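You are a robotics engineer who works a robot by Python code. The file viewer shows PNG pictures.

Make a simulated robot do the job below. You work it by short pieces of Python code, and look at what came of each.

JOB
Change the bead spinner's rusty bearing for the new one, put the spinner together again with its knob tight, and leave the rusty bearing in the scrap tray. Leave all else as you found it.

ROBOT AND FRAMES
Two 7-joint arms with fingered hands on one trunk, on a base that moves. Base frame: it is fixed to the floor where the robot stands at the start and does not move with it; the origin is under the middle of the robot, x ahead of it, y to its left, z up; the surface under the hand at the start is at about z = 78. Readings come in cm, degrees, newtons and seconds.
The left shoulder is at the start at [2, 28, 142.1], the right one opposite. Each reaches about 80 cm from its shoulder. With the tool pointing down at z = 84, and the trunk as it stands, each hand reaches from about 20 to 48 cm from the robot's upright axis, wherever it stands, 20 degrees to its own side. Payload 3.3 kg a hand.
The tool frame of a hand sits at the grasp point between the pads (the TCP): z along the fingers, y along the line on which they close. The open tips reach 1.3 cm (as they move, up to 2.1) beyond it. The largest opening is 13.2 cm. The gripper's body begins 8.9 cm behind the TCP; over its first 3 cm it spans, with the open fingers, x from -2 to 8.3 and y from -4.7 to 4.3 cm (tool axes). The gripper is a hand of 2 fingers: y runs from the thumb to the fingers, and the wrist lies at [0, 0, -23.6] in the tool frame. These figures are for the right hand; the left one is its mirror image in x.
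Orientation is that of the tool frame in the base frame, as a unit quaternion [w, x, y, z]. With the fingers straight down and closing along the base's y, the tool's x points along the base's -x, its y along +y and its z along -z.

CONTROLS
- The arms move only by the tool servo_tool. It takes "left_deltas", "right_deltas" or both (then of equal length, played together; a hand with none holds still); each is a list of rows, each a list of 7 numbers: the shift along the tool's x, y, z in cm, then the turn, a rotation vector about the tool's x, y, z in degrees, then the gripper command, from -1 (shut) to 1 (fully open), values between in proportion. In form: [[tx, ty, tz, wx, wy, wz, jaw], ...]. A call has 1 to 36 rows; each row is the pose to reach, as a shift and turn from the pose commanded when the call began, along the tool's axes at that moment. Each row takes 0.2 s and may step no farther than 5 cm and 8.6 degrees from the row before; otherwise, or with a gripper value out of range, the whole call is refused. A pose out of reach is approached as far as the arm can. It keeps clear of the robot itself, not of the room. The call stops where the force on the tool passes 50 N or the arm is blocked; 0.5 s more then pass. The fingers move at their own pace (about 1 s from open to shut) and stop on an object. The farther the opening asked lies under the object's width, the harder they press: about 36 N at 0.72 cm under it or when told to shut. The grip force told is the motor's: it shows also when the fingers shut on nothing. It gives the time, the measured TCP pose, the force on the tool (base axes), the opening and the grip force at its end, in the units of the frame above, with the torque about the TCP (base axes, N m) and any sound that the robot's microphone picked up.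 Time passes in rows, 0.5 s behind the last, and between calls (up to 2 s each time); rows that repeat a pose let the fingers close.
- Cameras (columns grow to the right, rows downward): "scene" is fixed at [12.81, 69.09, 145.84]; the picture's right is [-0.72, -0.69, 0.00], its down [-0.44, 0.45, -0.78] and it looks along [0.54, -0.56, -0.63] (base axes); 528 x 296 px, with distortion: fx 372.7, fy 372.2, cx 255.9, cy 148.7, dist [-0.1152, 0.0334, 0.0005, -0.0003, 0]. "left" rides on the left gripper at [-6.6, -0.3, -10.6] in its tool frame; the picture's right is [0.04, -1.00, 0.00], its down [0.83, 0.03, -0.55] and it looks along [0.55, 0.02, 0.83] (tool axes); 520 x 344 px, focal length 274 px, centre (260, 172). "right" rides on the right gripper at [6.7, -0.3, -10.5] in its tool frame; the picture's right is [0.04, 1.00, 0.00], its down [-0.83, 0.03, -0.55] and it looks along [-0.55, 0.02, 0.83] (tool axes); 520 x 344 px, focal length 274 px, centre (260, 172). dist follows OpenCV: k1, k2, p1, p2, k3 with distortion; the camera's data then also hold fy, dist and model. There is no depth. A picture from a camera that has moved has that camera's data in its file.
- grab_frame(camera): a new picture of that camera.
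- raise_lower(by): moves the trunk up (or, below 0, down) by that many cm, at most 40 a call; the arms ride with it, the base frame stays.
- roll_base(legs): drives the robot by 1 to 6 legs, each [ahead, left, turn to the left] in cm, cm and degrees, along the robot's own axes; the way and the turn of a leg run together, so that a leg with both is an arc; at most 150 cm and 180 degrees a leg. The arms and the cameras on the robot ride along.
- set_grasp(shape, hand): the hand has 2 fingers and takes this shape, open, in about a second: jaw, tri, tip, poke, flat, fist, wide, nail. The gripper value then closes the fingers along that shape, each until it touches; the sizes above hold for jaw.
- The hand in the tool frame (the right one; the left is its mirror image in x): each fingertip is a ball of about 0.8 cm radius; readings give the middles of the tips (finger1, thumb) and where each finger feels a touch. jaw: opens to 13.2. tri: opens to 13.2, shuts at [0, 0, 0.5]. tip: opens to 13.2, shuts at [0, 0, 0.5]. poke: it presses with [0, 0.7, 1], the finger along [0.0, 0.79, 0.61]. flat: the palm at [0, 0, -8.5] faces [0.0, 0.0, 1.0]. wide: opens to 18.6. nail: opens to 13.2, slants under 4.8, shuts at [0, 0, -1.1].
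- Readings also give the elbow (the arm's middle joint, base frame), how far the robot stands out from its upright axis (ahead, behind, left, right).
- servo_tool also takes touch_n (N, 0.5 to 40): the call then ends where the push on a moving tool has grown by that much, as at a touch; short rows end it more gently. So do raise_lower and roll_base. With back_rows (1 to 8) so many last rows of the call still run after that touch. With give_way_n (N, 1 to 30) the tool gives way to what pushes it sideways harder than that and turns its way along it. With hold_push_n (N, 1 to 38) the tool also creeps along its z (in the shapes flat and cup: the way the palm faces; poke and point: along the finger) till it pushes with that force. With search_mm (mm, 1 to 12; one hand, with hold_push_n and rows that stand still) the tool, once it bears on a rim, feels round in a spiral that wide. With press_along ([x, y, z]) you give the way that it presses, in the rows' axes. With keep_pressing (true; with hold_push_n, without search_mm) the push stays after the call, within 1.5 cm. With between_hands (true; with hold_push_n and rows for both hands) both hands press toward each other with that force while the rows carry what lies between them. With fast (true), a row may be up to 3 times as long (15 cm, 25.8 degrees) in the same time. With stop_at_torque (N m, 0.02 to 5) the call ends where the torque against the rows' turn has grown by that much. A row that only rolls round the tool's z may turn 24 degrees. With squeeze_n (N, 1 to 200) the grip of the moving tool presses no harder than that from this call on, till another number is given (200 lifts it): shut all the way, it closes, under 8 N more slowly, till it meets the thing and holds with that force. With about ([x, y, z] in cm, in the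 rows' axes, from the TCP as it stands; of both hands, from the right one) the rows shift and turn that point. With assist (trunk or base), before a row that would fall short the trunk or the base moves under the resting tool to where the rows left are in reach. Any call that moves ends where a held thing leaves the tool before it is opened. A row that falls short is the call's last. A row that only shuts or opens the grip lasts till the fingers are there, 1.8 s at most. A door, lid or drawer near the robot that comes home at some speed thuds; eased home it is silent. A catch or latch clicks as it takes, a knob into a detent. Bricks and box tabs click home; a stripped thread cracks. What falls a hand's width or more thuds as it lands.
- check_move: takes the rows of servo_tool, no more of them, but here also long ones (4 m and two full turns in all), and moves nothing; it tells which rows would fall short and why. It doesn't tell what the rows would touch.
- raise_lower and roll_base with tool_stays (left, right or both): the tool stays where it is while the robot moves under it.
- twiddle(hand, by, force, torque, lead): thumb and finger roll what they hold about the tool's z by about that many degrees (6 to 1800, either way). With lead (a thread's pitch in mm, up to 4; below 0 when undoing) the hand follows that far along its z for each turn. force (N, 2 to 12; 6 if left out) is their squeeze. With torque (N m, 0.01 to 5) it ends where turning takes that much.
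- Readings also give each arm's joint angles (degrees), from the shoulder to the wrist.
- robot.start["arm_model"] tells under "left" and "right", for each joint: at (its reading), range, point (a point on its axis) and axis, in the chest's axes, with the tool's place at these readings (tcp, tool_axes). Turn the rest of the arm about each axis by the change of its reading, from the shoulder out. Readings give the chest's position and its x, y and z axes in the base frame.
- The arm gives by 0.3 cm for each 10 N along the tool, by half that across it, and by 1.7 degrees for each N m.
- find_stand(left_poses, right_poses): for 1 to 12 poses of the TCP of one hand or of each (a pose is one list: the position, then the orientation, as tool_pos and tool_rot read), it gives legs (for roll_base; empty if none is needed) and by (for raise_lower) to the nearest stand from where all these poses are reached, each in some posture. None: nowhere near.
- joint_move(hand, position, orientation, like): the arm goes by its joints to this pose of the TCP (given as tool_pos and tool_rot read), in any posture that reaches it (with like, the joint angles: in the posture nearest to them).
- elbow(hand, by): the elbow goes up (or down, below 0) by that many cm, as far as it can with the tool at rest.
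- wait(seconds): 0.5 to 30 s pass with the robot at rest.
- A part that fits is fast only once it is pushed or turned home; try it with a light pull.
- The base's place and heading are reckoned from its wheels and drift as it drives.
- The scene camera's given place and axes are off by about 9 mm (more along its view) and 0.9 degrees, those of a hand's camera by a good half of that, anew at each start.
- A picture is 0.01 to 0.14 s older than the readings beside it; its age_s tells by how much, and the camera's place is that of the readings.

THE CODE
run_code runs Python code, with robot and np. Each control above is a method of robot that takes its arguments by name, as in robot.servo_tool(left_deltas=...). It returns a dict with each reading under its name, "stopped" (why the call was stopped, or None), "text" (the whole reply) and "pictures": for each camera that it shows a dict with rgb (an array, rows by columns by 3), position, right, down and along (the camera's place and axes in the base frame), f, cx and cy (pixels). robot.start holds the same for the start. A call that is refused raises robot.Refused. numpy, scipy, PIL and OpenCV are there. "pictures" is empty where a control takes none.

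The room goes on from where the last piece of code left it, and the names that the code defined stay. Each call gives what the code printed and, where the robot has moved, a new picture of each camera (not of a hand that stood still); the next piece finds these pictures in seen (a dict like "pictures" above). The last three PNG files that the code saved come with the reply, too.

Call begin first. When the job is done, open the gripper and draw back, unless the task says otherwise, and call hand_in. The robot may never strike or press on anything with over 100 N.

Request:
begin()

```text
The code runs in /workdir/runs/start0.
t: 0.0
left_tool_pos: [31.58, 14.35, 93.12]
left_tool_rot: [-0.001, 0.0, 1.0, 0.0]
left_force: [0.5, 0.7, 0.6]
left_torque: [-0.02, -0.01, -0.02]
left_finger_gap: 13.18
left_grasp_force: 0.0
left_shape: jaw
left_fingertips: [[0.06, 7.48, 0.49], [0.02, -7.47, 0.55]]
left_joint angles: [5.3, -1.5, -26.9, 98.6, 4.2, -103.9, 112.8]
left_elbow: [7.25, 26.22, 113.33]
right_tool_pos: [36.45, -18.38, 99.23]
right_tool_rot: [-0.001, 0.0, 1.0, 0.001]
right_force: [-0.8, 0.2, -0.3]
right_torque: [0.04, -0.02, -0.03]
right_finger_gap: 13.2
right_grasp_force: 0.0
right_shape: jaw
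right_fingertips: [[-0.04, 7.36, 0.49], [-0.08, -7.32, 0.57]]
right_joint angles: [13.7, -4.5, -14.1, 100.1, -2.3, -114.4, -73.1]
right_elbow: [11.7, -25.22, 114.33]
trunk travel left (down, up): [-70.2, 5.9]
robot x, y, heading: [-0.25, -0.11, -0.4]
stands out: [41.0, 28.0, 33.8, 33.6]
chest position: [0.38, -0.0, 141.88]
chest axes: [[1.0, 0.0, -0.0031], [0.0, 1.0, 0.0001], [0.0031, -0.0001, 1.0]]
at 0 s; pictures: scene, right, left
```

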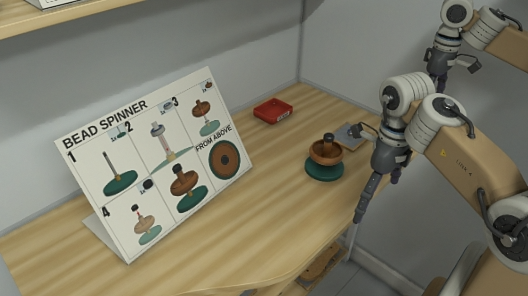

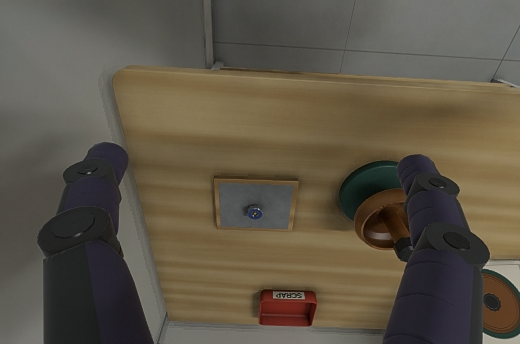

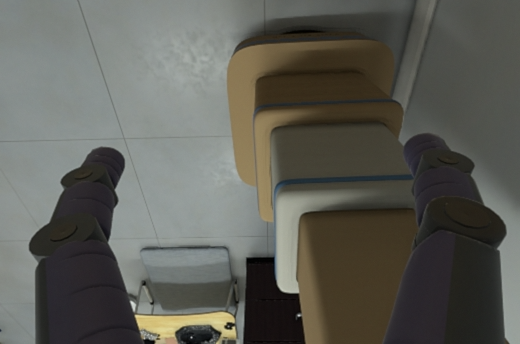

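```python
from PIL import Image
import cv2, os
print(robot.start.keys())
P=robot.start['pictures']
for k,v in P.items():
    print(k,{a:(b if a!='rgb' else b.shape) for a,b in v.items()})
def save(rgb,name,box=None,s=3):
    im=Image.fromarray(rgb)
    if box: im=im.crop(box)
    im=im.resize((int(im.width*s),int(im.height*s)),Image.BICUBIC)
    im.save(name)
save(P['scene']['rgb'],'a.png',(40,50,270,280),5)
save(P['scene']['rgb'],'b.png',(240,80,420,220),6)
save(P['right']['rgb'],'c.png',(190,140,520,344),4)
print(robot.start['arm_model'])
```

```text
dict_keys(['stopped', 'text', 't', 'left_tool_pos', 'left_tool_rot', 'left_force', 'left_torque', 'left_finger_gap', 'left_grasp_force', 'left_shape', 'left_fingertips', 'left_joint angles', 'left_elbow', 'right_tool_pos', 'right_tool_rot', 'right_force', 'right_torque', 'right_finger_gap', 'right_grasp_force', 'right_shape', 'right_fingertips', 'right_joint angles', 'right_elbow', 'trunk travel left (down, up)', 'robot x, y, heading', 'stands out', 'chest position', 'chest axes', 'pictures', 'arm_model'])
scene {'position': array([ 12.81,  69.09, 145.84]), 'right': array([-0.7203, -0.6937,  0.    ]), 'down': array([-0.4358,  0.4525, -0.778 ]), 'along': array([ 0.5397, -0.5604, -0.6282]), 'f': 372.7, 'cx': 255.9, 'cy': 148.7, 'fy': 372.2, 'dist': array([-0.1152,  0.0334,  0.0005, -0.0003,  0.    ]), 'model': 'radial', 'age_s': 0.075, 'rgb': (296, 528, 3)}
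right {'position': array([ 29.81, -18.77, 110.02]), 'right': array([-0.0404,  0.9992, -0.001 ]), 'down': array([0.8335, 0.0343, 0.5514]), 'along': array([ 0.551 ,  0.0214, -0.8343]), 'f': 273.9, 'cx': 260.0, 'cy': 172.0, 'age_s': 0.036, 'rgb': (344, 520, 3)}
left {'position': array([ 38.23,  14.01, 103.8 ]), 'right': array([-0.0399, -0.9992, -0.0019]), 'down': array([-0.8313,  0.0322,  0.5548]), 'along': array([-0.5543,  0.0237, -0.8319]), 'f': 273.9, 'cx': 260.0, 'cy': 172.0, 'age_s': 0.031, 'rgb': (344, 520, 3)}
{'left': {'at': [5.33, -1.5, -26.87, 98.57, 4.25, -103.93, 112.77], 'range': [[-66.0, 170.0], [-23.0, 147.0], [-147.0, 147.0], [2.0, 144.0], [-84.0, 84.0], [-115.0, 115.0], [-172.0, 172.0]], 'point': [[1.64, 21.43, 0.09], [1.64, 28.03, 0.09], [2.47, 27.8, -8.6], [6.93, 25.99, -28.61], [24.65, 16.96, -26.52], [30.98, 14.3, -24.79], [31.01, 14.3, -30.29]], 'axis': [[0.0, -1.0, 0.0001], [0.9954, 0.0, 0.0955], [-0.0954, 0.0263, 0.9951], [-0.4521, -0.8917, -0.0198], [-0.2265, 0.0933, 0.9695], [-0.387, -0.9221, -0.0017], [-0.0047, 0.0002, 1.0]], 'slides': [False, False, False, False, False, False, False], 'tcp': [31.09, 14.29, -48.42], 'tool_axes': [[-1.0, 0.0001, -0.0047], [0.0001, 1.0, -0.0002], [0.0047, -0.0002, -1.0]]}, 'right': {'at': [13.66, -4.49, -14.09, 100.12, -2.32, -114.35, -73.14], 'range': [[-66.0, 170.0], [-23.0, 147.0], [-147.0, 147.0], [2.0, 144.0], [-84.0, 84.0], [-115.0, 115.0], [-172.0, 172.0]], 'point': [[1.64, -21.4, 0.1], [1.64, -28.01, 0.1], [3.72, -27.33, -8.36], [11.22, -25.05, -27.39], [29.79, -20.25, -21.72], [35.95, -18.38, -18.78], [35.98, -18.38, -24.27]], 'axis': [[0.0, -1.0, 0.0001], [-0.9711, 0.0, -0.2386], [0.2378, 0.0781, -0.9682], [0.2546, -0.9669, -0.0155], [0.3989, 0.1196, -0.9092], [0.29, -0.957, 0.0014], [0.0047, 0.0, -1.0]],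 'slides': [False, False, False, False, False, False, False], 'tcp': [36.06, -18.38, -42.41], 'tool_axes': [[-1.0, 0.0, -0.0047], [0.0, 1.0, 0.0], [0.0047, 0.0, -1.0]]}}
at 0 s; pictures: a.png, b.png, c.png
```

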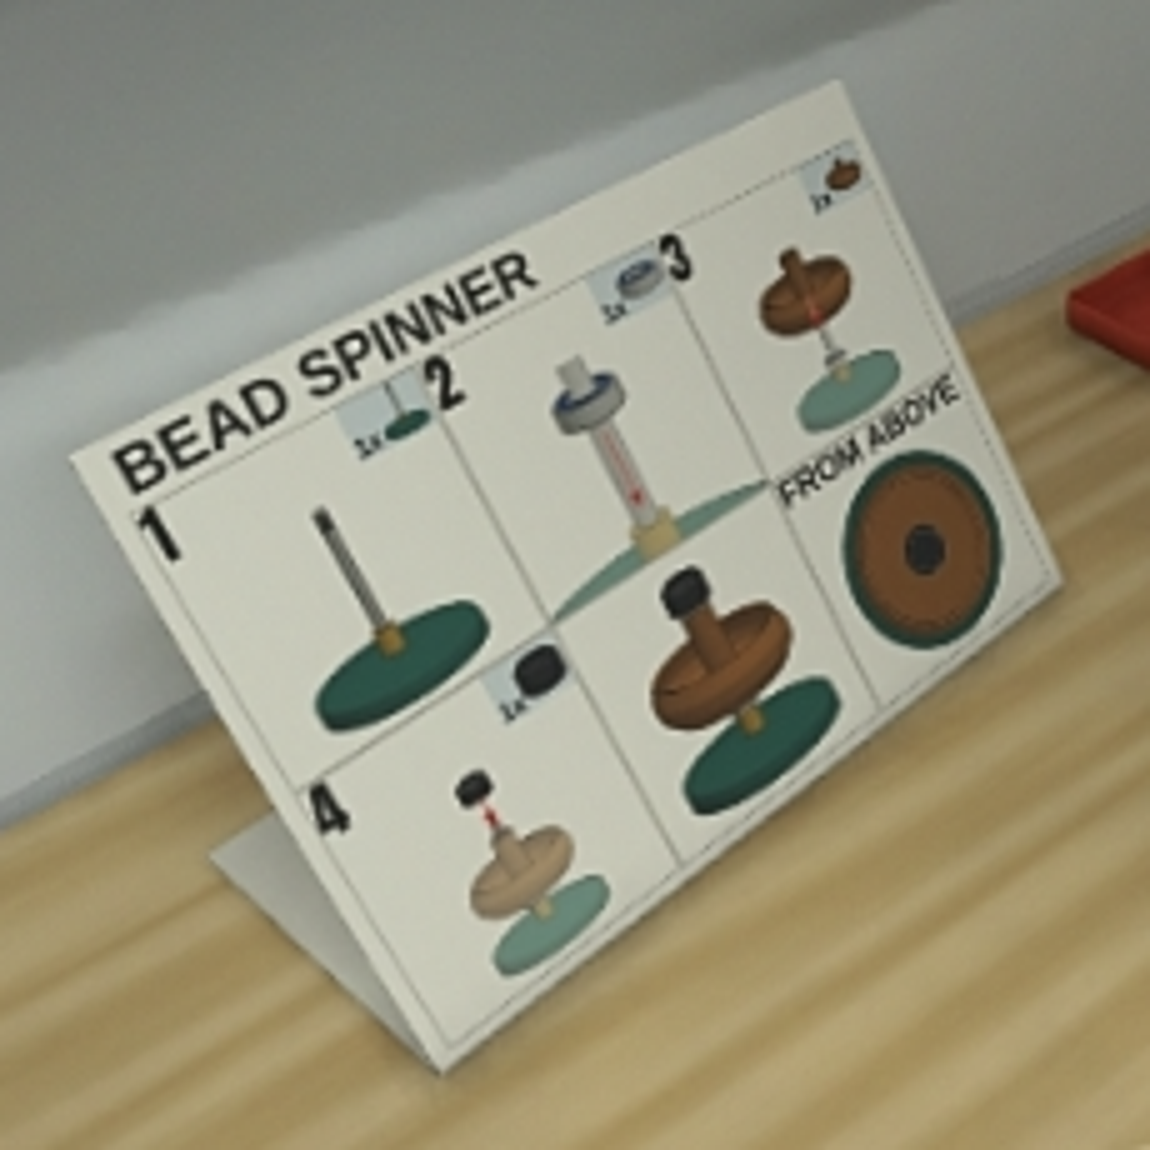

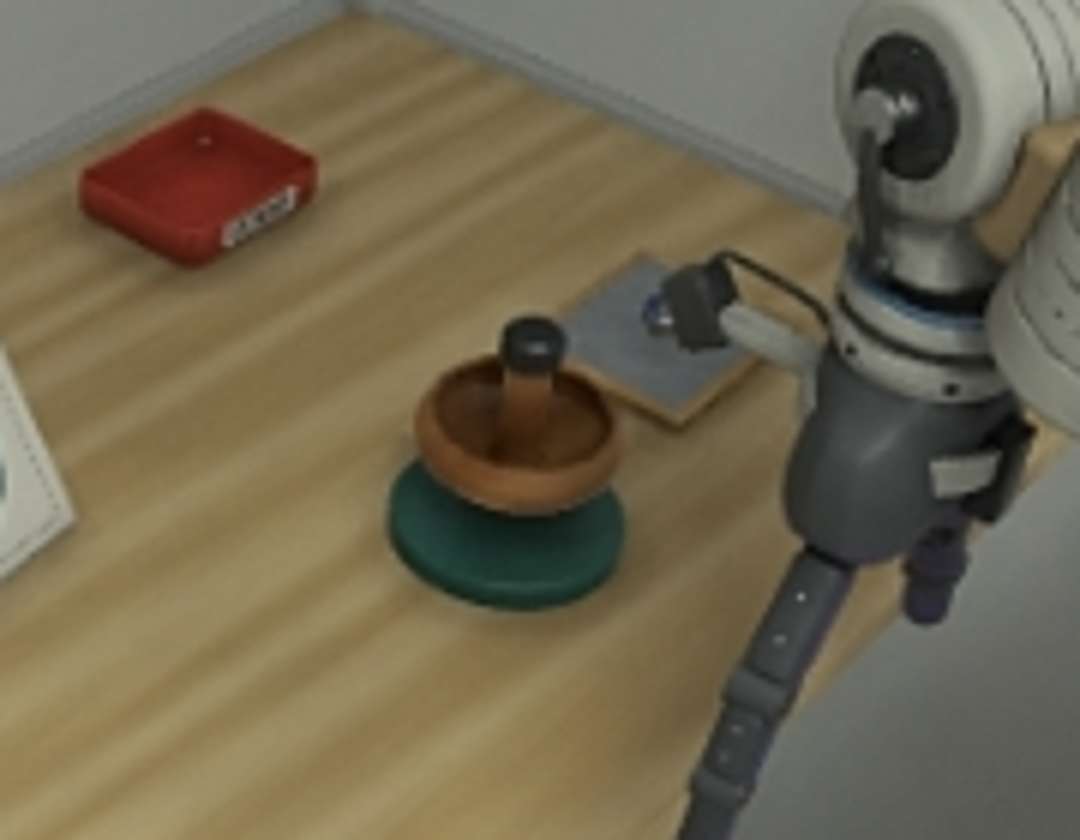

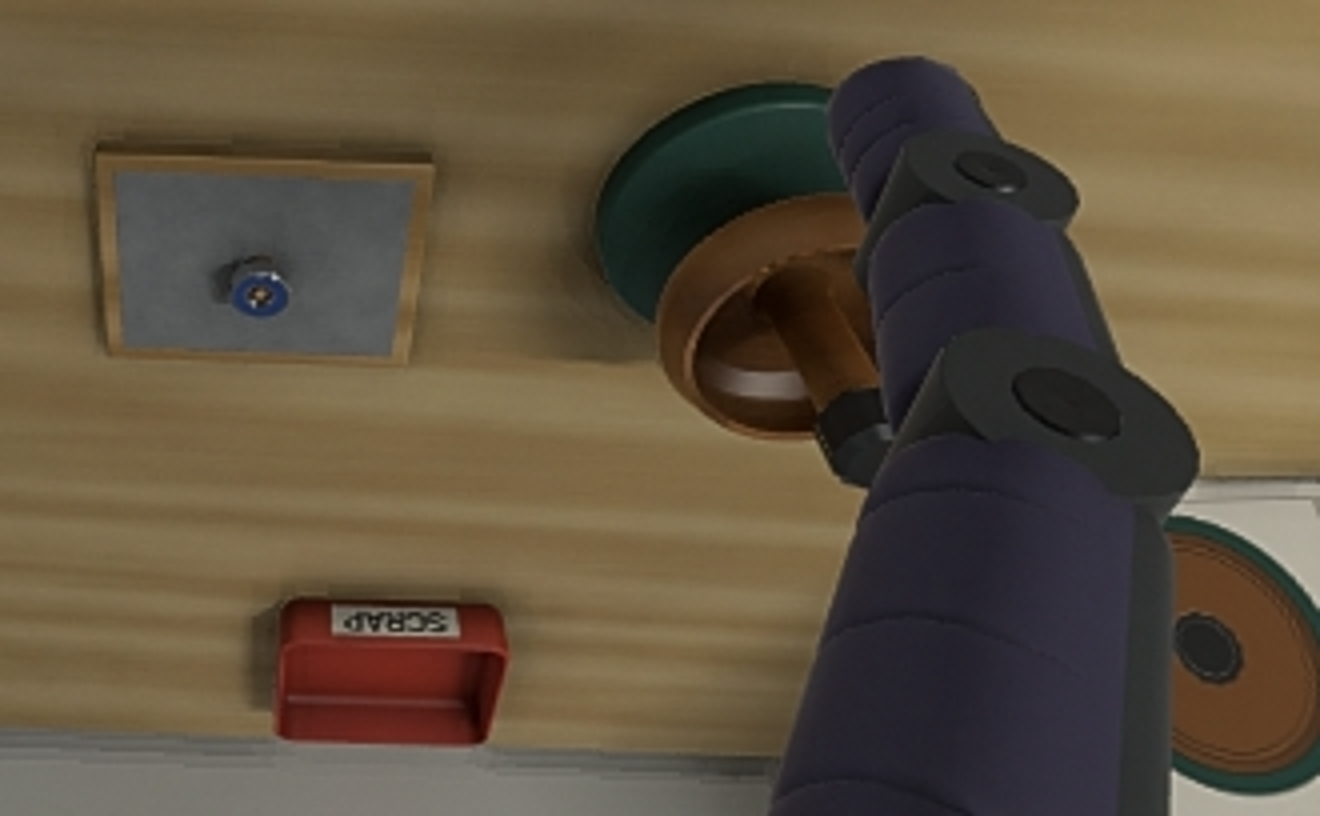

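```python
from scipy.spatial.transform import Rotation as Rot
np.set_printoptions(precision=2,suppress=True)
def ray(c,u,v):
    if 'dist' in c:
        K=np.array([[c['f'],0,c['cx']],[0,c.get('fy',c['f']),c['cy']],[0,0,1]])
        x,y=cv2.undistortPoints(np.array([[[u,v]]],float),K,np.array(c['dist']))[0,0]
    else:
        x=(u-c['cx'])/c['f'];y=(v-c['cy'])/c['f']
    d=x*np.array(c['right'])+y*np.array(c['down'])+np.array(c['along'])
    return np.array(c['position']),d/np.linalg.norm(d)
def onz(c,u,v,z):
    o,d=ray(c,u,v);return o+d*(z-o[2])/d[2]
def tri(obs):
    A=np.zeros((3,3));b=np.zeros(3);rs=[]
    for c,u,v in obs:
        o,d=ray(c,u,v);M=np.eye(3)-np.outer(d,d);A+=M;b+=M@o;rs.append((o,M))
    p=np.linalg.solve(A,b)
    return p,[round(float(np.linalg.norm(M@(p-o))),2) for o,M in rs]
def proj(c,p):
    q=np.array(p,float)-np.array(c['position'])
    x=q@np.array(c['right']);y=q@np.array(c['down']);z=q@np.array(c['along'])
    x=x/z;y=y/z
    if 'dist' in c:
        k1,k2,p1,p2,k3=c['dist'];r2=x*x+y*y;f=1+k1*r2+k2*r2*r2+k3*r2**3
        x,y=x*f+2*p1*x*y+p2*(r2+2*x*x),y*f+p1*(r2+2*y*y)+2*p2*x*y
    return np.array([c['f']*x+c['cx'],c.get('fy',c['f'])*y+c['cy']]).T
S0=P['scene'];R0=P['right']
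print('bearing',tri([(S0,240+660/6,80+313/6),(R0,190+260/4,140+295/4)]))
print('knob',tri([(S0,240+533/6,80+335/6),(R0,190+870/4,140+460/4)]))
print('base',onz(S0,240+506/6,80+520/6,79.5),onz(R0,190+760/4,140+210/4,79.5))
print('tray',onz(S0,240+200/6,80+180/6,80),onz(R0,190+390/4,140+695/4,80))
for n,(u,v) in dict(matc1=(95,150),matc2=(435,163),matc3=(410,363),matc4=(108,355)).items(): print(n,onz(R0,190+u/4,140+v/4,78.5))
print('mat corner',tri([(S0,240+680/6,80+422/6),(R0,190+435/4,140+163/4)]),tri([(S0,240+642/6,80+254/6),(R0,190+108/4,140+355/4)]))
print('table',onz(R0,115,72,78),onz(R0,500,88,78),onz(R0,168,320,78))
print('card',onz(S0,128,264,78),onz(S0,253,166,78))
for p in [(300,78),(300,274),(350,226)]: print(onz(S0,*p,78))
```

```text
bearing (array([ 56.94, -18.24,  78.32]), [1.17, 1.17])
knob (array([53.84, -0.49, 88.06]), [1.11, 1.11])
base [51.24  2.7  79.5 ] [52.72 -1.01 79.5 ]
tray [79.15 -7.92 80.  ] [ 83.3  -11.14  80.  ]
matc1 [ 51.81 -24.39  78.5 ]
matc2 [ 51.88 -12.45  78.5 ]
matc3 [ 61.72 -12.29  78.5 ]
matc4 [ 61.77 -24.39  78.5 ]
mat corner (array([ 51.69, -12.2 ,  77.16]), [0.93, 0.93]) (array([ 61.63, -24.27,  76.91]), [1.26, 1.26])
table [ 38.1  -34.86  78.  ] [38.1   9.49 78.  ] [ 90.44 -36.43  78.  ]
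card [63.56 55.67 78.  ] [66.42 14.57 78.  ]
[ 88.82 -34.12  78.  ]
[35.91 31.96 78.  ]
[35.43 14.03 78.  ]
at 0 s; pictures: none, as the robot has not moved
```

```python
ST={'r':robot.start}
def q2R(q): return Rot.from_quat([q[1],q[2],q[3],q[0]])
def R2q(R):
    x,y,z,w=R.as_quat();return [float(w),float(x),float(y),float(z)]
def upd(r):
    ST['r']=r;return r
def pose(h):
    r=ST['r'];return np.array(r[h+'_tool_pos'],float),q2R(r[h+'_tool_rot'])
DOWN=Rot.from_matrix(np.array([[-1,0,0],[0,1,0],[0,0,-1]]).T)
def ori(yaw=0,tilt=0,roll=0):
    # yaw about base z; tilt>0: fingers point toward the yawed +x ; 
    return Rot.from_euler('z',yaw,degrees=True)*Rot.from_euler('y',-tilt,degrees=True)*DOWN*Rot.from_euler('z',roll,degrees=True)
def P7(p,R): return [float(a) for a in p]+R2q(R)
print(robot.find_stand(right_poses=[P7([53,-1,88],ori()),P7([53,-1,100],ori()),P7([57,-18,79],ori())])['text'])
print(robot.find_stand(right_poses=[P7([82,-11,82],ori())])['text'])
print(robot.find_stand(right_poses=[P7([82,-11,82],ori(0,40))])['text'])
print(robot.find_stand(right_poses=[P7([53,-1,88],ori()),P7([53,-1,100],ori()),P7([57,-18,79],ori()),P7([82,-11,82],ori(0,40))])['text'])
save(S0['rgb'],'a.png',None,3)
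save(P['left']['rgb'],'b.png',None,2)
```

```text
legs: [[15.0, 7.5, 0.0]]
by: -20.0
legs: [[22.5, 0.0, 0.0], [0.0, 0.0, 30.0]]
by: -30.0
legs: [[22.5, 7.5, 0.0]]
by: -30.0
legs: [[22.5, 7.5, 0.0]]
by: -30.0
at 0 s; pictures: scene, a.png, b.png
```

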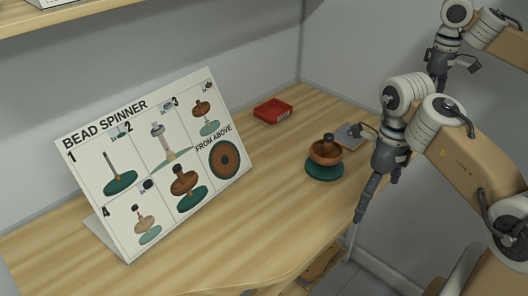

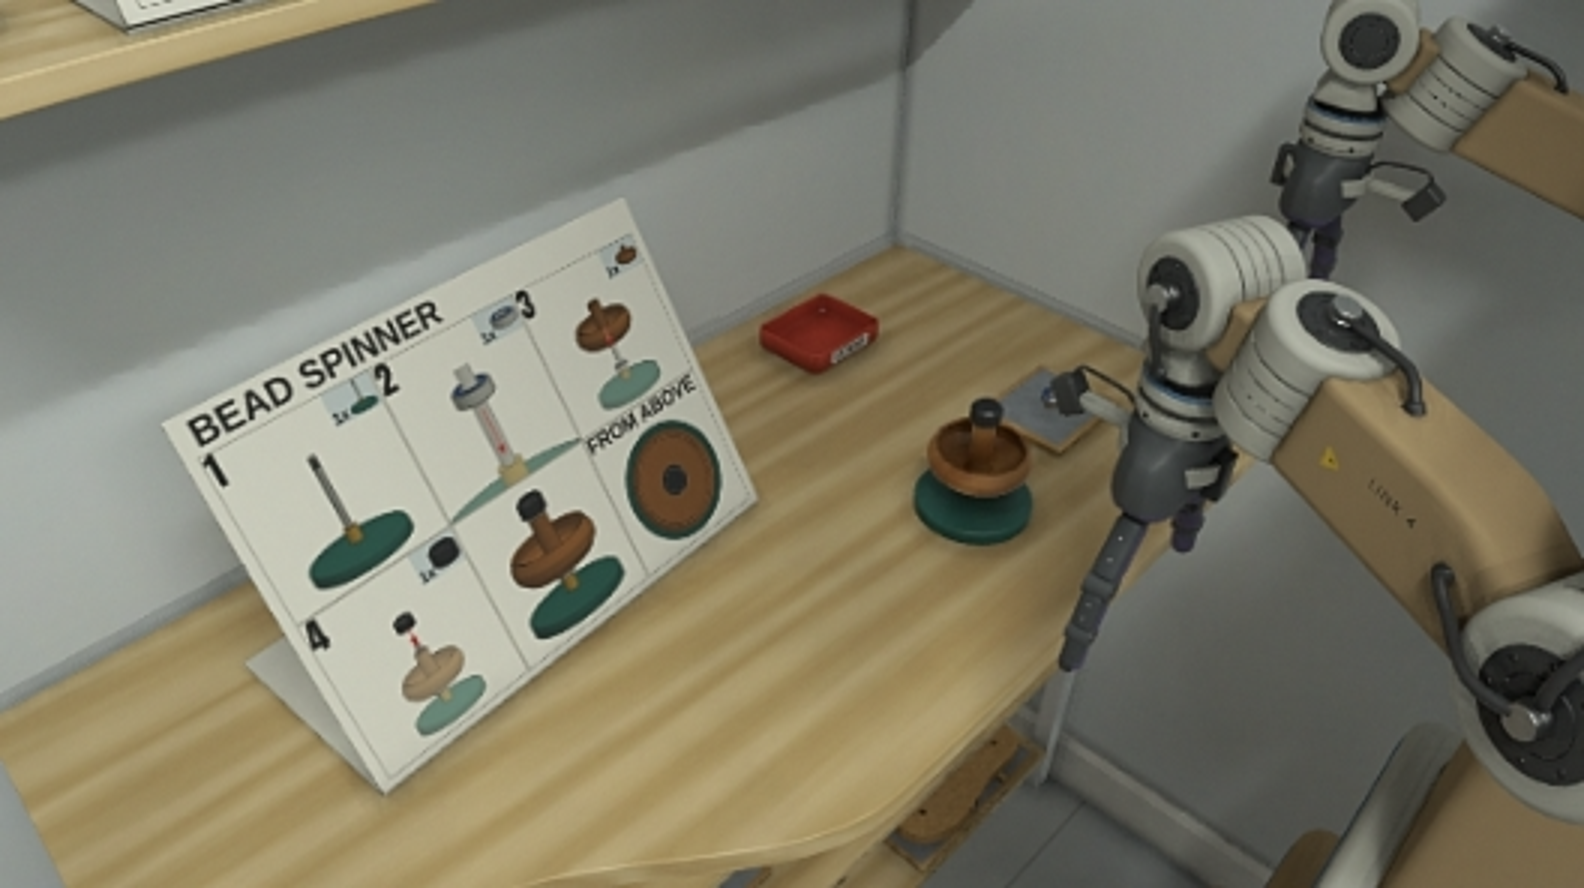

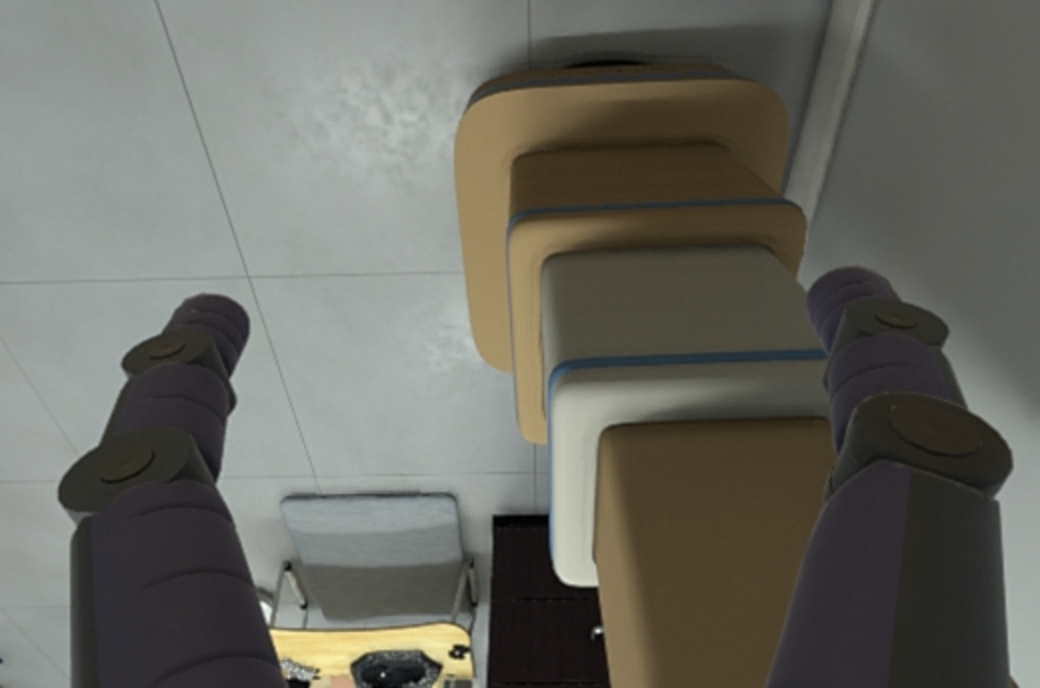

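```python
JAW={'left':1.0,'right':1.0}
def rows_to(h,wps,jaw=None,step=3.0,astep=7.0,start=None):
    p0,R0_=start if start else pose(h)
    rows=[];pc,Rc=p0,R0_
    j=JAW[h] if jaw is None else jaw
    for p,R in wps:
        p=pc if p is None else np.array(p,float); R=Rc if R is None else R
        rv=(Rc.inv()*R).as_rotvec()
        n=max(1,int(np.ceil(max(np.linalg.norm(p-pc)/step,np.degrees(np.linalg.norm(rv))/astep))))
        for i in range(1,n+1):
            pi=pc+(p-pc)*i/n;Ri=Rc*Rot.from_rotvec(rv*i/n)
            rows.append([*map(float,R0_.inv().apply(pi-p0)),*map(float,np.degrees((R0_.inv()*Ri).as_rotvec())),float(j)])
        pc,Rc=p,R
    return rows
def brief(r,hs=('left','right')):
    print('t',r.get('t'),'stopped:',r.get('stopped'))
    for h in hs:
        if h+'_tool_pos' in r:
            R=q2R(r[h+'_tool_rot'])
            print(' ',h,r[h+'_tool_pos'],'z',R.apply([0,0,1]).round(3).tolist(),'y',R.apply([0,1,0]).round(3).tolist(),'F',r[h+'_force'],'T',r[h+'_torque'],'gap',r[h+'_finger_gap'],'gf',r[h+'_grasp_force'])
            print('    q',r[h+'_joint angles'],'elbow',r[h+'_elbow'],'tips',r[h+'_fingertips'])
    known=('t','left_','right_','trunk','robot x','stands','chest')
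    for l in r['text'].split('\n'):
        if not l.startswith(known) or 'touch' in l or l.startswith('tw') or l.startswith('th') or l.startswith('to'): print('   >',l)
def merge(r):
    d=dict(ST['r']);d.update(r);ST['r']=d;return r
def go(h,p=None,R=None,jaw=None,step=3.0,astep=7.0,wps=None,quiet=False,hold=0,**kw):
    if jaw is not None: JAW[h]=jaw
    rows=rows_to(h,wps or [(p,R)],jaw,step,astep)
    rows+= [rows[-1]]*hold
    assert len(rows)<=36,len(rows)
    r=merge(robot.servo_tool(**{h+'_deltas':rows},**kw))
    if not quiet: brief(r,(h,))
    return r
def chk(h,p=None,R=None,wps=None):
    rows=rows_to(h,wps or [(p,R)],None,5,8)
    print(robot.check_move(**{h+'_deltas':rows[:36]})['text'])
r=go('left',[31,20,106],ori(0))
r=go('right',[38,-12,108],ori(0))
chk('left',[31,20,106],ori(170))
chk('left',[31,20,106],ori(-170))
print(r['text'])
```

```text
t 1.4 stopped: None
  left [31.42, 16.47, 98.65] z [-0.002, 0.0, -1.0] y [0.0, 1.0, 0.0] F [0.2, 0.8, -0.1] T [0.04, 0.0, 0.0] gap 13.18 gf 0.0
    q [5.7, -1.8, -22.2, 109.5, 1.0, -115.4, 111.3] elbow [7.77, 25.95, 113.22] tips [[0.06, 7.48, 0.49], [0.02, -7.47, 0.55]]
   > left hand out of reach, approached as far as the arm can: row 3 (row 3: joint 6 at its end (1 is at the shoulder); short by 2.7 cm and 0.0 degrees)
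   > left joints allow a turn about the tool's z of: [280.0, -60.0]
t 2.7 stopped: None
  right [36.65, -18.08, 99.83] z [-0.002, 0.002, -1.0] y [0.0, 1.0, 0.002] F [0.5, 0.1, -0.9] T [0.02, -0.04, -0.02] gap 13.2 gf 0.0
    q [14.0, -5.8, -13.1, 100.6, -5.5, -115.6, -70.9] elbow [11.78, -24.3, 114.71] tips [[-0.04, 7.36, 0.49], [-0.08, -7.32, 0.57]]
   > right hand out of reach, approached as far as the arm can: row 1 (row 1: joint 6 at its end (1 is at the shoulder); short by 2.0 cm and 0.0 degrees)
   > right joints allow a turn about the tool's z of: [250.0, -100.0]
left hand would fall short: row 1, 2, 3, 4, 5, 6, 7, 8, 9, 10, 11, 12, 13, 14, 15, 16, 17, 18, 19, 20, 21, 22 (row 1: joint 6 at its end (1 is at the shoulder); short by 0.5 cm and 7.0 degrees; another posture of the arm reaches the last pose; with assist the robot looks for a place from which the rows are in reach)
left fingertips at the last pose, as now bent (base frame): [[29.5, 12.8, 105.6], [32.1, 27.5, 105.6]]
left hand would fall short: row 1, 2, 3, 4, 5, 6, 7, 8, 9, 10, 11, 12, 13, 14, 15, 16, 17, 18, 19, 20, 21, 22 (row 1: joint 6 at its end (1 is at the shoulder); short by 0.5 cm and 7.0 degrees; another posture of the arm reaches the last pose; with assist the robot looks for a place from which the rows are in reach)
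left fingertips at the last pose, as now bent (base frame): [[32.1, 12.8, 105.6], [29.5, 27.5, 105.6]]
t: 2.7
left_tool_pos: [31.38, 16.48, 98.62]
left_tool_rot: [-0.001, 0.0, 1.0, 0.0]
left_force: [-0.8, -0.8, -0.3]
left_torque: [0.02, 0.04, 0.0]
left_finger_gap: 13.18
left_grasp_force: 0.0
left_shape: jaw
left_fingertips: [[0.06, 7.48, 0.49], [0.02, -7.47, 0.55]]
left_joint angles: [5.7, -1.8, -22.2, 109.5, 1.0, -115.4, 111.3]
left_elbow: [7.77, 25.95, 113.22]
right_tool_pos: [36.65, -18.08, 99.83]
right_tool_rot: [-0.001, 0.0, 1.0, 0.001]
right_force: [0.5, 0.1, -0.9]
right_torque: [0.02, -0.04, -0.02]
right_finger_gap: 13.2
right_grasp_force: 0.0
right_shape: jaw
right_fingertips: [[-0.04, 7.36, 0.49], [-0.08, -7.32, 0.57]]
right_joint angles: [14.0, -5.8, -13.1, 100.6, -5.5, -115.6, -70.9]
right_elbow: [11.78, -24.3, 114.71]
right hand out of reach, approached as far as the arm can: row 1 (row 1: joint 6 at its end (1 is at the shoulder); short by 2.0 cm and 0.0 degrees)
right joints allow a turn about the tool's z of: [250.0, -100.0]
trunk travel left (down, up): [-70.2, 5.9]
robot x, y, heading: [-0.25, -0.11, -0.4]
stands out: [41.1, 28.0, 33.6, 33.7]
chest position: [0.39, 0.01, 141.89]
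chest axes: [[1.0, 0.0, -0.0031], [0.0, 1.0, 0.0], [0.0031, 0.0, 1.0]]
at 3 s; pictures: scene, right, left
```

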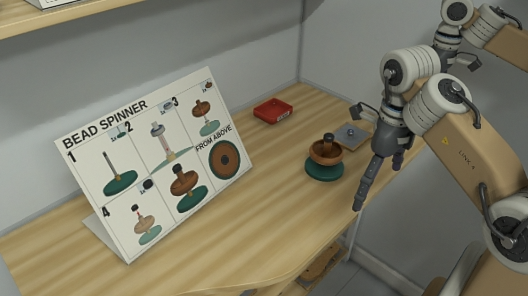

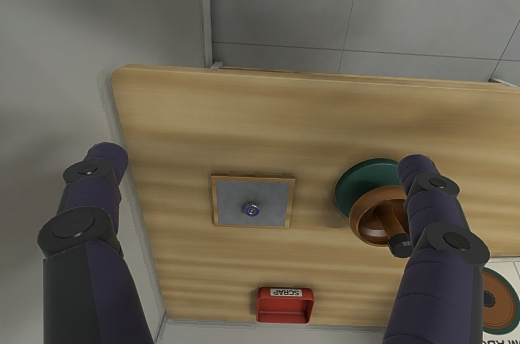

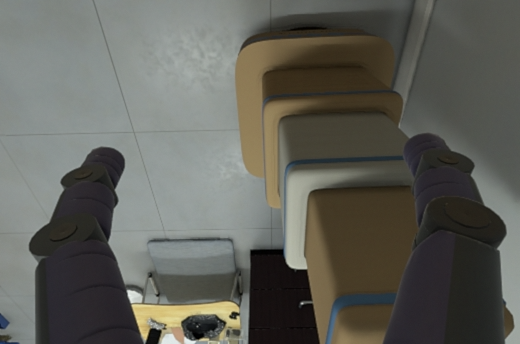

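```python
from scipy.optimize import least_squares
AM=robot.start['arm_model']
def fk(h,q,full=False):
    m=AM[h];R=np.eye(3);t=np.zeros(3);pts=[]
    for i in range(7):
        a=np.array(m['axis'][i]);a=a/np.linalg.norm(a);p=np.array(m['point'][i])
        pts.append(R@p+t)
        Ri=Rot.from_rotvec(a*np.radians(q[i]-m['at'][i])).as_matrix()
        t=R@(p-Ri@p)+t;R=R@Ri
    tcp=R@np.array(m['tcp'])+t;Rt=R@np.array(m['tool_axes']).T
    return (tcp,Rt,pts) if full else (tcp,Rt)
print(fk('left',ST['r']['left_joint angles'])[0]+ST['r']['chest position'],ST['r']['left_tool_pos'])
def ik(h,p,R,chest,seeds=None,n=6):
    rg=np.array(AM[h]['range']);mid=rg.mean(1);hw=(rg[:,1]-rg[:,0])/2
    pt=np.array(p)-np.array(chest);Rm=R.as_matrix()
    def res(q):
        t,Rt=fk(h,q)
        return np.r_[(t-pt),np.degrees(Rot.from_matrix(Rt@Rm.T).as_rotvec())*0.5,0.3*((q-mid)/hw)**3]
    out=[];rng=np.random.default_rng(0)
    ss=list(seeds or [])+[np.array(AM[h]['at'])]+[mid+hw*rng.uniform(-.6,.6,7) for _ in range(n)]
    for s in ss:
        o=least_squares(res,np.clip(s,rg[:,0]+1,rg[:,1]-1),bounds=(rg[:,0],rg[:,1]),max_nfev=60)
        e=np.linalg.norm(o.fun[:6])
        if e<0.15 and not any(np.abs(o.x-x[1]).max()<10 for x in out):
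            out.append((round(float((hw-np.abs(o.x-mid)).min()),1),o.x,fk(h,o.x,True)[2][3]+chest))
    return sorted(out,key=lambda x:-x[0])
import time;t0=time.time()
for cz in (147,142,132,122):
  for p in ([53,-1,80],[53,-1,90],[53,-1,100],[57,-18,79]):
    s=ik('right',p,ori(0),np.array([10,8,cz]),n=1)
    print(cz,p,[(a,b.round(0).tolist(),c.round(0).tolist()) for a,b,c in s[:2]])
print(time.time()-t0)
```

```text
[31.27 16.45 98.75] [31.38, 16.48, 98.62]
147 [53, -1, 80] []
147 [53, -1, 90] []
147 [53, -1, 100] [(13.8, [75.0, -9.0, -112.0, 39.0, -66.0, 5.0, 52.0], [39.0, -13.0, 139.0]), (12.8, [42.0, -10.0, -17.0, 45.0, -59.0, -86.0, -12.0], [33.0, -14.0, 128.0])]
147 [57, -18, 79] []
142 [53, -1, 80] []
142 [53, -1, 90] [(13.7, [43.0, -9.0, -27.0, 34.0, -42.0, -72.0, -23.0], [33.0, -14.0, 123.0]), (5.3, [69.0, -18.0, -139.0, 27.0, -50.0, 25.0, 63.0], [36.0, -9.0, 131.0])]
142 [53, -1, 100] [(17.7, [84.0, -5.0, -116.0, 55.0, -66.0, 10.0, 64.0], [40.0, -15.0, 138.0]), (10.1, [33.0, -13.0, -27.0, 69.0, 18.0, -105.0, -78.0], [29.0, -12.0, 120.0])]
142 [57, -18, 79] []
132 [53, -1, 80] [(13.7, [43.0, -9.0, -27.0, 34.0, -42.0, -72.0, -23.0], [33.0, -14.0, 113.0]), (5.3, [69.0, -18.0, -139.0, 27.0, -50.0, 25.0, 63.0], [36.0, -9.0, 121.0])]
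132 [53, -1, 90] [(17.7, [84.0, -5.0, -116.0, 55.0, -66.0, 10.0, 64.0], [40.0, -15.0, 128.0]), (10.1, [33.0, -13.0, -27.0, 69.0, 18.0, -105.0, -78.0], [29.0, -12.0, 110.0])]
132 [53, -1, 100] [(19.8, [103.0, -3.0, -121.0, 71.0, -64.0, 22.0, 75.0], [40.0, -16.0, 137.0])]
132 [57, -18, 79] [(28.4, [43.0, 5.0, -11.0, 32.0, -38.0, -71.0, -49.0], [34.0, -22.0, 113.0]), (10.0, [69.0, 2.0, -137.0, 24.0, -46.0, 29.0, 44.0], [38.0, -19.0, 120.0])]
122 [53, -1, 80] [(17.7, [84.0, -5.0, -116.0, 55.0, -66.0, 10.0, 64.0], [40.0, -15.0, 118.0]), (10.1, [33.0, -13.0, -27.0, 69.0, 18.0, -105.0, -78.0], [29.0, -12.0, 100.0])]
122 [53, -1, 90] [(19.8, [103.0, -3.0, -121.0, 71.0, -64.0, 22.0, 75.0], [40.0, -16.0, 127.0])]
122 [53, -1, 100] [(19.5, [119.0, -4.0, -123.0, 74.0, -63.0, 37.0, 78.0], [38.0, -16.0, 135.0])]
122 [57, -18, 79] [(19.4, [83.0, 16.0, -114.0, 54.0, -65.0, 10.0, 41.0], [40.0, -26.0, 118.0]), (12.3, [34.0, -2.0, -1.0, 69.0, -3.0, -103.0, -85.0], [30.0, -19.0, 99.0])]
6.080763101577759
at 3 s; pictures: none, as the robot has not moved
```

```python
chk('left',[42,18,118],ori(-15,85))
r=go('left',[42,18,118],ori(-15,85))
```

```text
left hand would fall short: row 7, 8, 9, 10, 11 (row 7: joint 7 at its end (1 is at the shoulder); short by 1.7 cm and 7.0 degrees; another posture of the arm reaches the last pose; with assist the robot looks for a place from which the rows are in reach)
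left fingertips at the last pose, as now bent (base frame): [[44.1, 25.1, 118.1], [40.3, 10.7, 118.1]]
t 5.2 stopped: None
  left [37.05, 17.46, 109.52] z [0.717, -0.142, -0.682] y [0.146, 0.988, -0.052] F [-0.8, 1.0, 0.1] T [0.02, -0.01, 0.01] gap 13.18 gf 0.1
    q [11.8, 35.5, -41.3, 138.5, -32.8, -82.9, 171.3] elbow [9.48, 43.78, 118.26] tips [[0.06, 7.48, 0.49], [0.02, -7.47, 0.55]]
   > left hand out of reach, approached as far as the arm can: row 8 (row 8: joint 7 at its end (1 is at the shoulder); short by 1.4 cm and 5.0 degrees)
   > left joints allow a turn about the tool's z of: [350.0, 0.0]
at 5 s; pictures: scene, left
```

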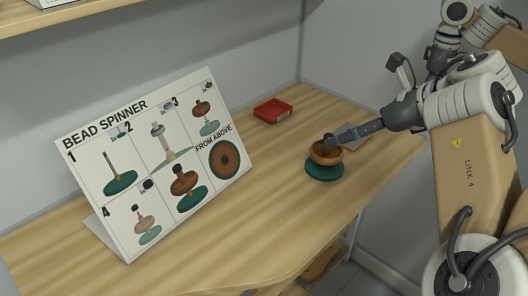

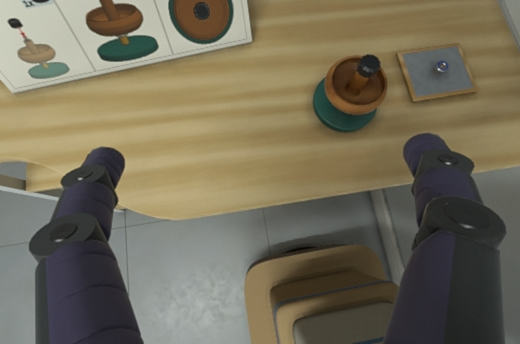

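```python
L1=seen['left']
R1=robot.grab_frame(camera='right')['pictures']['right']
def zoom(c,name,box,s=6,grid=10):
    from PIL import ImageDraw
    x0,y0,x1,y1=box
    im=Image.fromarray(c['rgb']).crop(box).resize(((x1-x0)*s,(y1-y0)*s),Image.BICUBIC)
    d=ImageDraw.Draw(im)
    if grid:
        for x in range((x0//grid+1)*grid,x1,grid):
            X=(x-x0+0.5)*s;d.line([X,0,X,8],fill=(255,255,0));d.text((X+2,8),str(x),fill=(255,255,0))
        for y in range((y0//grid+1)*grid,y1,grid):
            Y=(y-y0+0.5)*s;d.line([0,Y,8,Y],fill=(255,255,0));d.text((10,Y-4),str(y),fill=(255,255,0))
    if name: im.save(name)
    return im
zoom(L1,'a.png',(300,30,490,145));zoom(R1,'b.png',(200,145,430,275),5);
```

```text
at 5 s; pictures: a.png, b.png
```

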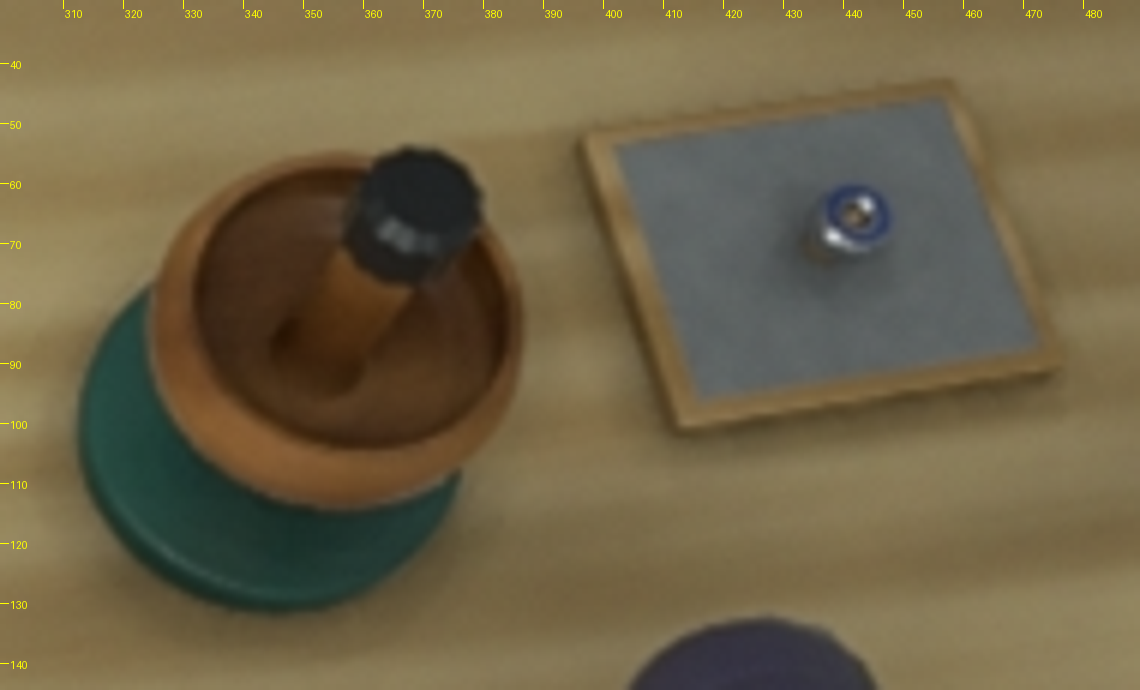

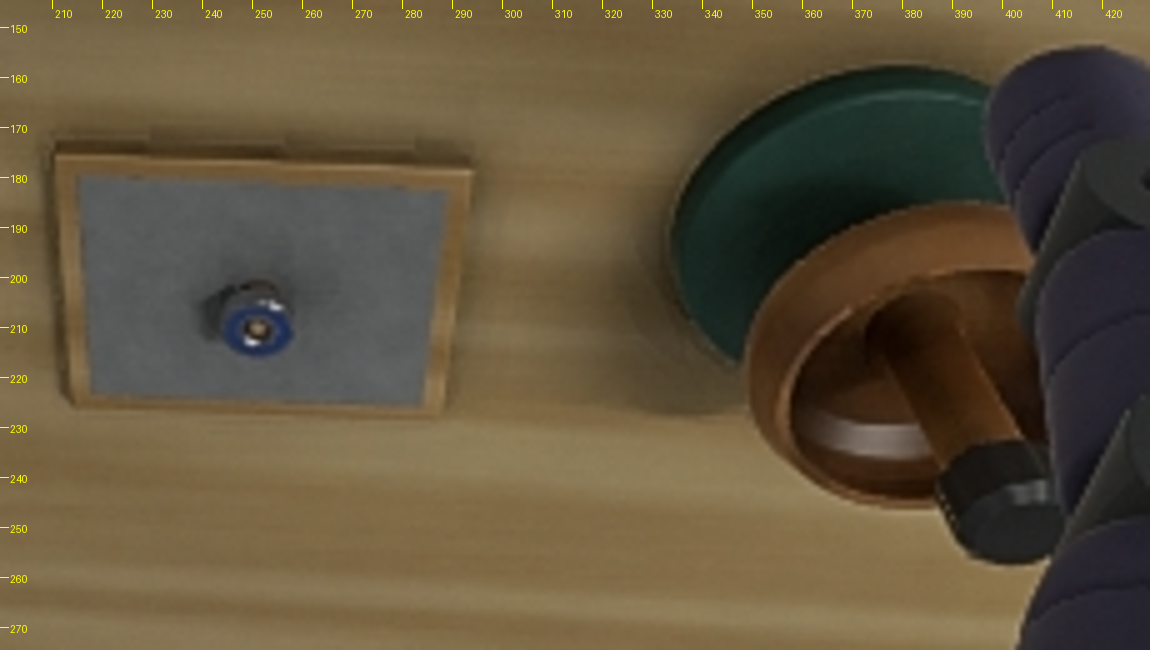

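```python
print('bearing',tri([(L1,442,65),(R1,251,210)]))
print('knob top',tri([(L1,369,62),(R1,401.5,250.5)]))
for a,b in [((402,53.5),(284,225)),((457,45.5),(217.5,223)),((472.5,87),(215,180)),((416,96),(289,182.5))]:
    print('mat',tri([(L1,*a),(R1,*b)]))
for p in [(175,219),(400,185),(125,209),(80,190),(0,160)]: print('edge',onz(L1,*p,78))
for p in [(255,262),(370,243)]: print('base',onz(L1,*p,0),onz(L1,*p,15),onz(L1,*p,25))
print('card',onz(L1,252,41,78),onz(L1,12,92,78))
print('wall floor',onz(L1,370,195,0),onz(R1,212,60,0))
print(ST['r']['stands out'])
```

```text
bearing (array([ 56.69, -18.49,  80.55]), [0.19, 0.19])
knob top (array([54.06, -1.04, 89.3 ]), [0.03, 0.03])
mat (array([ 60.79, -13.24,  79.23]), [0.22, 0.22])
mat (array([ 60.82, -23.7 ,  79.21]), [0.22, 0.22])
mat (array([ 52.45, -23.65,  79.23]), [0.13, 0.13])
mat (array([ 52.41, -13.26,  79.24]), [0.11, 0.11])
edge [38.89 29.81 78.  ]
edge [38.08 -6.73 78.  ]
edge [41.77 37.31 78.  ]
edge [46.   44.08 78.  ]
edge [53.12 56.52 78.  ]
base [23.99 19.39  0.  ] [25.23 19.24 15.  ] [26.05 19.14 25.  ]
base [ 22.99 -30.99   0.  ] [ 24.35 -24.92  15.  ] [ 25.25 -20.87  25.  ]
card [68.79 12.59 78.  ] [65.18 55.01 78.  ]
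wall floor [ 43.3  -36.57  -0.  ] [ 52.75 -35.68   0.  ]
[41.1, 28.0, 50.8, 33.6]
at 5 s; pictures: none, as the robot has not moved
```

```python
t0=time.time()
for cz in (130,122):
  for yaw in (-30,-60,-90):
    for tilt in (55,72):
      s=ik('left',[54,-1,79],ori(yaw,tilt),np.array([10,8,cz]),n=3)
      print(cz,yaw,tilt,[(a,b.round(0).tolist(),c.round(0).tolist()) for a,b,c in s[:3]])
print(time.time()-t0)
```

```text
130 -30 55 [(12.0, [21.0, -11.0, -68.0, 49.0, 21.0, -22.0, 118.0], [23.0, 28.0, 104.0])]
130 -30 72 [(0.5, [15.0, -22.0, -33.0, 26.0, 12.0, 22.0, 88.0], [21.0, 23.0, 105.0])]
130 -60 55 [(19.6, [31.0, -3.0, -57.0, 44.0, -19.0, -5.0, 108.0], [28.0, 32.0, 106.0]), (0.0, [57.0, -7.0, -141.0, 44.0, 19.0, -5.0, -172.0], [34.0, 30.0, 113.0])]
130 -60 72 []
130 -90 55 []
130 -90 72 []
122 -30 55 [(19.0, [22.0, -4.0, -69.0, 74.0, 22.0, -42.0, 114.0], [24.0, 31.0, 96.0]), (14.5, [68.0, -9.0, -128.0, 76.0, -4.0, -53.0, -152.0], [37.0, 29.0, 110.0])]
122 -30 72 [(17.8, [16.0, -5.0, -69.0, 64.0, 32.0, -13.0, 110.0], [20.0, 31.0, 95.0]), (0.0, [57.0, -13.0, -147.0, 63.0, 38.0, -57.0, -170.0], [34.0, 28.0, 105.0])]
122 -60 55 [(25.8, [28.0, 3.0, -50.0, 71.0, -27.0, -25.0, 114.0], [27.0, 35.0, 97.0]), (0.0, [73.0, -1.0, -137.0, 72.0, 13.0, -17.0, -172.0], [39.0, 34.0, 112.0])]
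122 -60 72 [(27.4, [24.0, 4.0, -52.0, 63.0, -17.0, 2.0, 107.0], [25.0, 36.0, 96.0])]
122 -90 55 [(17.9, [60.0, -5.0, -92.0, 30.0, -34.0, 31.0, 126.0], [36.0, 31.0, 108.0]), (4.1, [45.0, -19.0, 29.0, 18.0, -42.0, -57.0, 28.0], [33.0, 28.0, 104.0]), (0.0, [67.0, -8.0, -147.0, 34.0, 26.0, 32.0, -172.0], [37.0, 31.0, 109.0])]
122 -90 72 []
10.69879961013794
at 5 s; pictures: none, as the robot has not moved
```

```python
def ik1(h,p,R,chest,seed,w=0.3):
    rg=np.array(AM[h]['range']);mid=rg.mean(1);hw=(rg[:,1]-rg[:,0])/2
    pt=np.array(p)-np.array(chest);Rm=R.as_matrix();seed=np.array(seed,float)
    def res(q):
        t,Rt=fk(h,q)
        return np.r_[(t-pt),np.degrees(Rot.from_matrix(Rt@Rm.T).as_rotvec())*0.5,w*((q-mid)/hw)**5,0.002*(q-seed)]
    o=least_squares(res,np.clip(seed,rg[:,0]+1,rg[:,1]-1),bounds=(rg[:,0],rg[:,1]),max_nfev=40)
    return round(float(np.linalg.norm(o.fun[:6])),1),round(float((hw-np.abs(o.x-mid)).min())),o.x.round(0).tolist(),(fk(h,o.x,True)[2][3]+chest).round(0).tolist()
for ch in ([10,8,128],[10,8,132],[7,8,128],[10,4,130],[12,10,131]):
    ch=np.array(ch);print(ch)
    for p in ([54,-1,82],[54,-1,90],[54,-1,97],[56.7,-18.5,80],[56.7,-18.5,94]):
        print('   R',p,ik1('right',p,ori(0),ch,[35,-5,-15,60,0,-95,-70]))
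    for yaw,tilt in ((-45,60),(-45,68)):
        print('   L',yaw,tilt,ik1('left',[54,-1,79],ori(yaw,tilt),ch,[25,0,-55,55,0,0,110]))
```

```text
[ 10   8 128]
   R [54, -1, 82] (0.0, 9, [34.0, -14.0, -18.0, 58.0, -10.0, -95.0, -58.0], [30.0, -12.0, 106.0])
   R [54, -1, 90] (0.0, 5, [36.0, -13.0, -25.0, 72.0, 14.0, -110.0, -75.0], [30.0, -12.0, 107.0])
   R [54, -1, 97] (2.8, 0, [43.0, -17.0, -18.0, 70.0, 0.0, -115.0, -66.0], [32.0, -11.0, 110.0])
   R [56.7, -18.5, 80] (0.0, 22, [33.0, -0.0, 1.0, 60.0, -13.0, -93.0, -77.0], [30.0, -20.0, 105.0])
   R [56.7, -18.5, 94] (1.8, 0, [39.0, -1.0, -2.0, 77.0, 0.0, -115.0, -88.0], [32.0, -19.0, 107.0])
   L -45 60 (0.0, 21, [22.0, -2.0, -62.0, 58.0, 3.0, -14.0, 113.0], [24.0, 33.0, 102.0])
   L -45 68 (0.0, 20, [20.0, -3.0, -62.0, 51.0, 7.0, 1.0, 111.0], [23.0, 32.0, 101.0])
[ 10   8 132]
   R [54, -1, 82] (0.0, 11, [37.0, -12.0, -19.0, 46.0, -21.0, -84.0, -47.0], [31.0, -13.0, 111.0])
   R [54, -1, 90] (0.0, 9, [34.0, -14.0, -22.0, 66.0, 7.0, -103.0, -71.0], [30.0, -12.0, 110.0])
   R [54, -1, 97] (0.2, 0, [38.0, -15.0, -20.0, 75.0, 2.0, -115.0, -67.0], [31.0, -12.0, 112.0])
   R [56.7, -18.5, 80] (0.0, 24, [35.0, 1.0, -2.0, 48.0, -15.0, -82.0, -74.0], [31.0, -21.0, 110.0])
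   R [56.7, -18.5, 94] (0.0, 3, [35.0, -1.0, -2.0, 77.0, 2.0, -112.0, -89.0], [31.0, -19.0, 110.0])
   L -45 60 (0.0, 15, [24.0, -8.0, -63.0, 39.0, 5.0, -1.0, 114.0], [25.0, 29.0, 107.0])
   L -45 68 (0.0, 8, [24.0, -15.0, -54.0, 22.0, 4.0, 19.0, 105.0], [24.0, 27.0, 108.0])
[  7   8 128]
   R [54, -1, 82] (0.0, 10, [45.0, -13.0, -15.0, 40.0, -24.0, -86.0, -46.0], [30.0, -13.0, 110.0])
   R [54, -1, 90] (0.0, 7, [42.0, -16.0, -19.0, 60.0, 7.0, -105.0, -73.0], [29.0, -11.0, 109.0])
   R [54, -1, 97] (0.6, 0, [47.0, -17.0, -15.0, 65.0, 1.0, -115.0, -68.0], [31.0, -11.0, 111.0])
   R [56.7, -18.5, 80] (0.0, 24, [42.0, 1.0, -1.0, 43.0, -15.0, -85.0, -75.0], [30.0, -20.0, 109.0])
   R [56.7, -18.5, 94] (0.0, 1, [44.0, -1.0, -2.0, 70.0, 1.0, -114.0, -89.0], [31.0, -19.0, 109.0])
   L -45 60 (0.0, 18, [27.0, -5.0, -61.0, 48.0, 1.0, -9.0, 115.0], [23.0, 31.0, 103.0])
   L -45 68 (0.0, 16, [26.0, -7.0, -61.0, 40.0, 5.0, 5.0, 113.0], [22.0, 30.0, 103.0])
[ 10   4 130]
   R [54, -1, 82] (0.0, 7, [42.0, -16.0, -21.0, 40.0, -24.0, -84.0, -39.0], [32.0, -15.0, 111.0])
   R [54, -1, 90] (0.0, 5, [38.0, -18.0, -24.0, 62.0, 7.0, -103.0, -67.0], [30.0, -14.0, 110.0])
   R [54, -1, 97] (0.2, 0, [42.0, -20.0, -22.0, 70.0, 3.0, -115.0, -64.0], [32.0, -13.0, 112.0])
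   R [56.7, -18.5, 80] (0.0, 21, [35.0, -2.0, -5.0, 53.0, -15.0, -87.0, -70.0], [31.0, -23.0, 108.0])
   R [56.7, -18.5, 94] (0.2, 0, [37.0, -4.0, -6.0, 78.0, 0.0, -115.0, -83.0], [31.0, -22.0, 109.0])
   L -45 60 (0.0, 25, [20.0, 2.0, -58.0, 59.0, 0.0, -9.0, 111.0], [23.0, 31.0, 103.0])
   L -45 68 (0.0, 24, [18.0, 1.0, -58.0, 51.0, 4.0, 6.0, 109.0], [22.0, 30.0, 103.0])
[ 12  10 131]
   R [54, -1, 82] (0.0, 12, [28.0, -11.0, -18.0, 63.0, -9.0, -93.0, -60.0], [29.0, -12.0, 107.0])
   R [54, -1, 90] (0.0, 6, [30.0, -10.0, -25.0, 77.0, 12.0, -109.0, -75.0], [30.0, -12.0, 108.0])
   R [54, -1, 97] (2.6, 0, [34.0, -13.0, -19.0, 81.0, 0.0, -115.0, -67.0], [32.0, -10.0, 109.0])
   R [56.7, -18.5, 80] (0.0, 25, [28.0, 2.0, 3.0, 60.0, -15.0, -89.0, -78.0], [30.0, -19.0, 107.0])
   R [56.7, -18.5, 94] (0.9, 0, [32.0, 0.0, 1.0, 84.0, 0.0, -115.0, -91.0], [31.0, -18.0, 108.0])
   L -45 60 (0.0, 15, [22.0, -8.0, -66.0, 45.0, 8.0, -6.0, 114.0], [25.0, 31.0, 105.0])
   L -45 68 (0.0, 11, [20.0, -12.0, -62.0, 34.0, 11.0, 11.0, 111.0], [25.0, 30.0, 105.0])
at 5 s; pictures: none, as the robot has not moved
```

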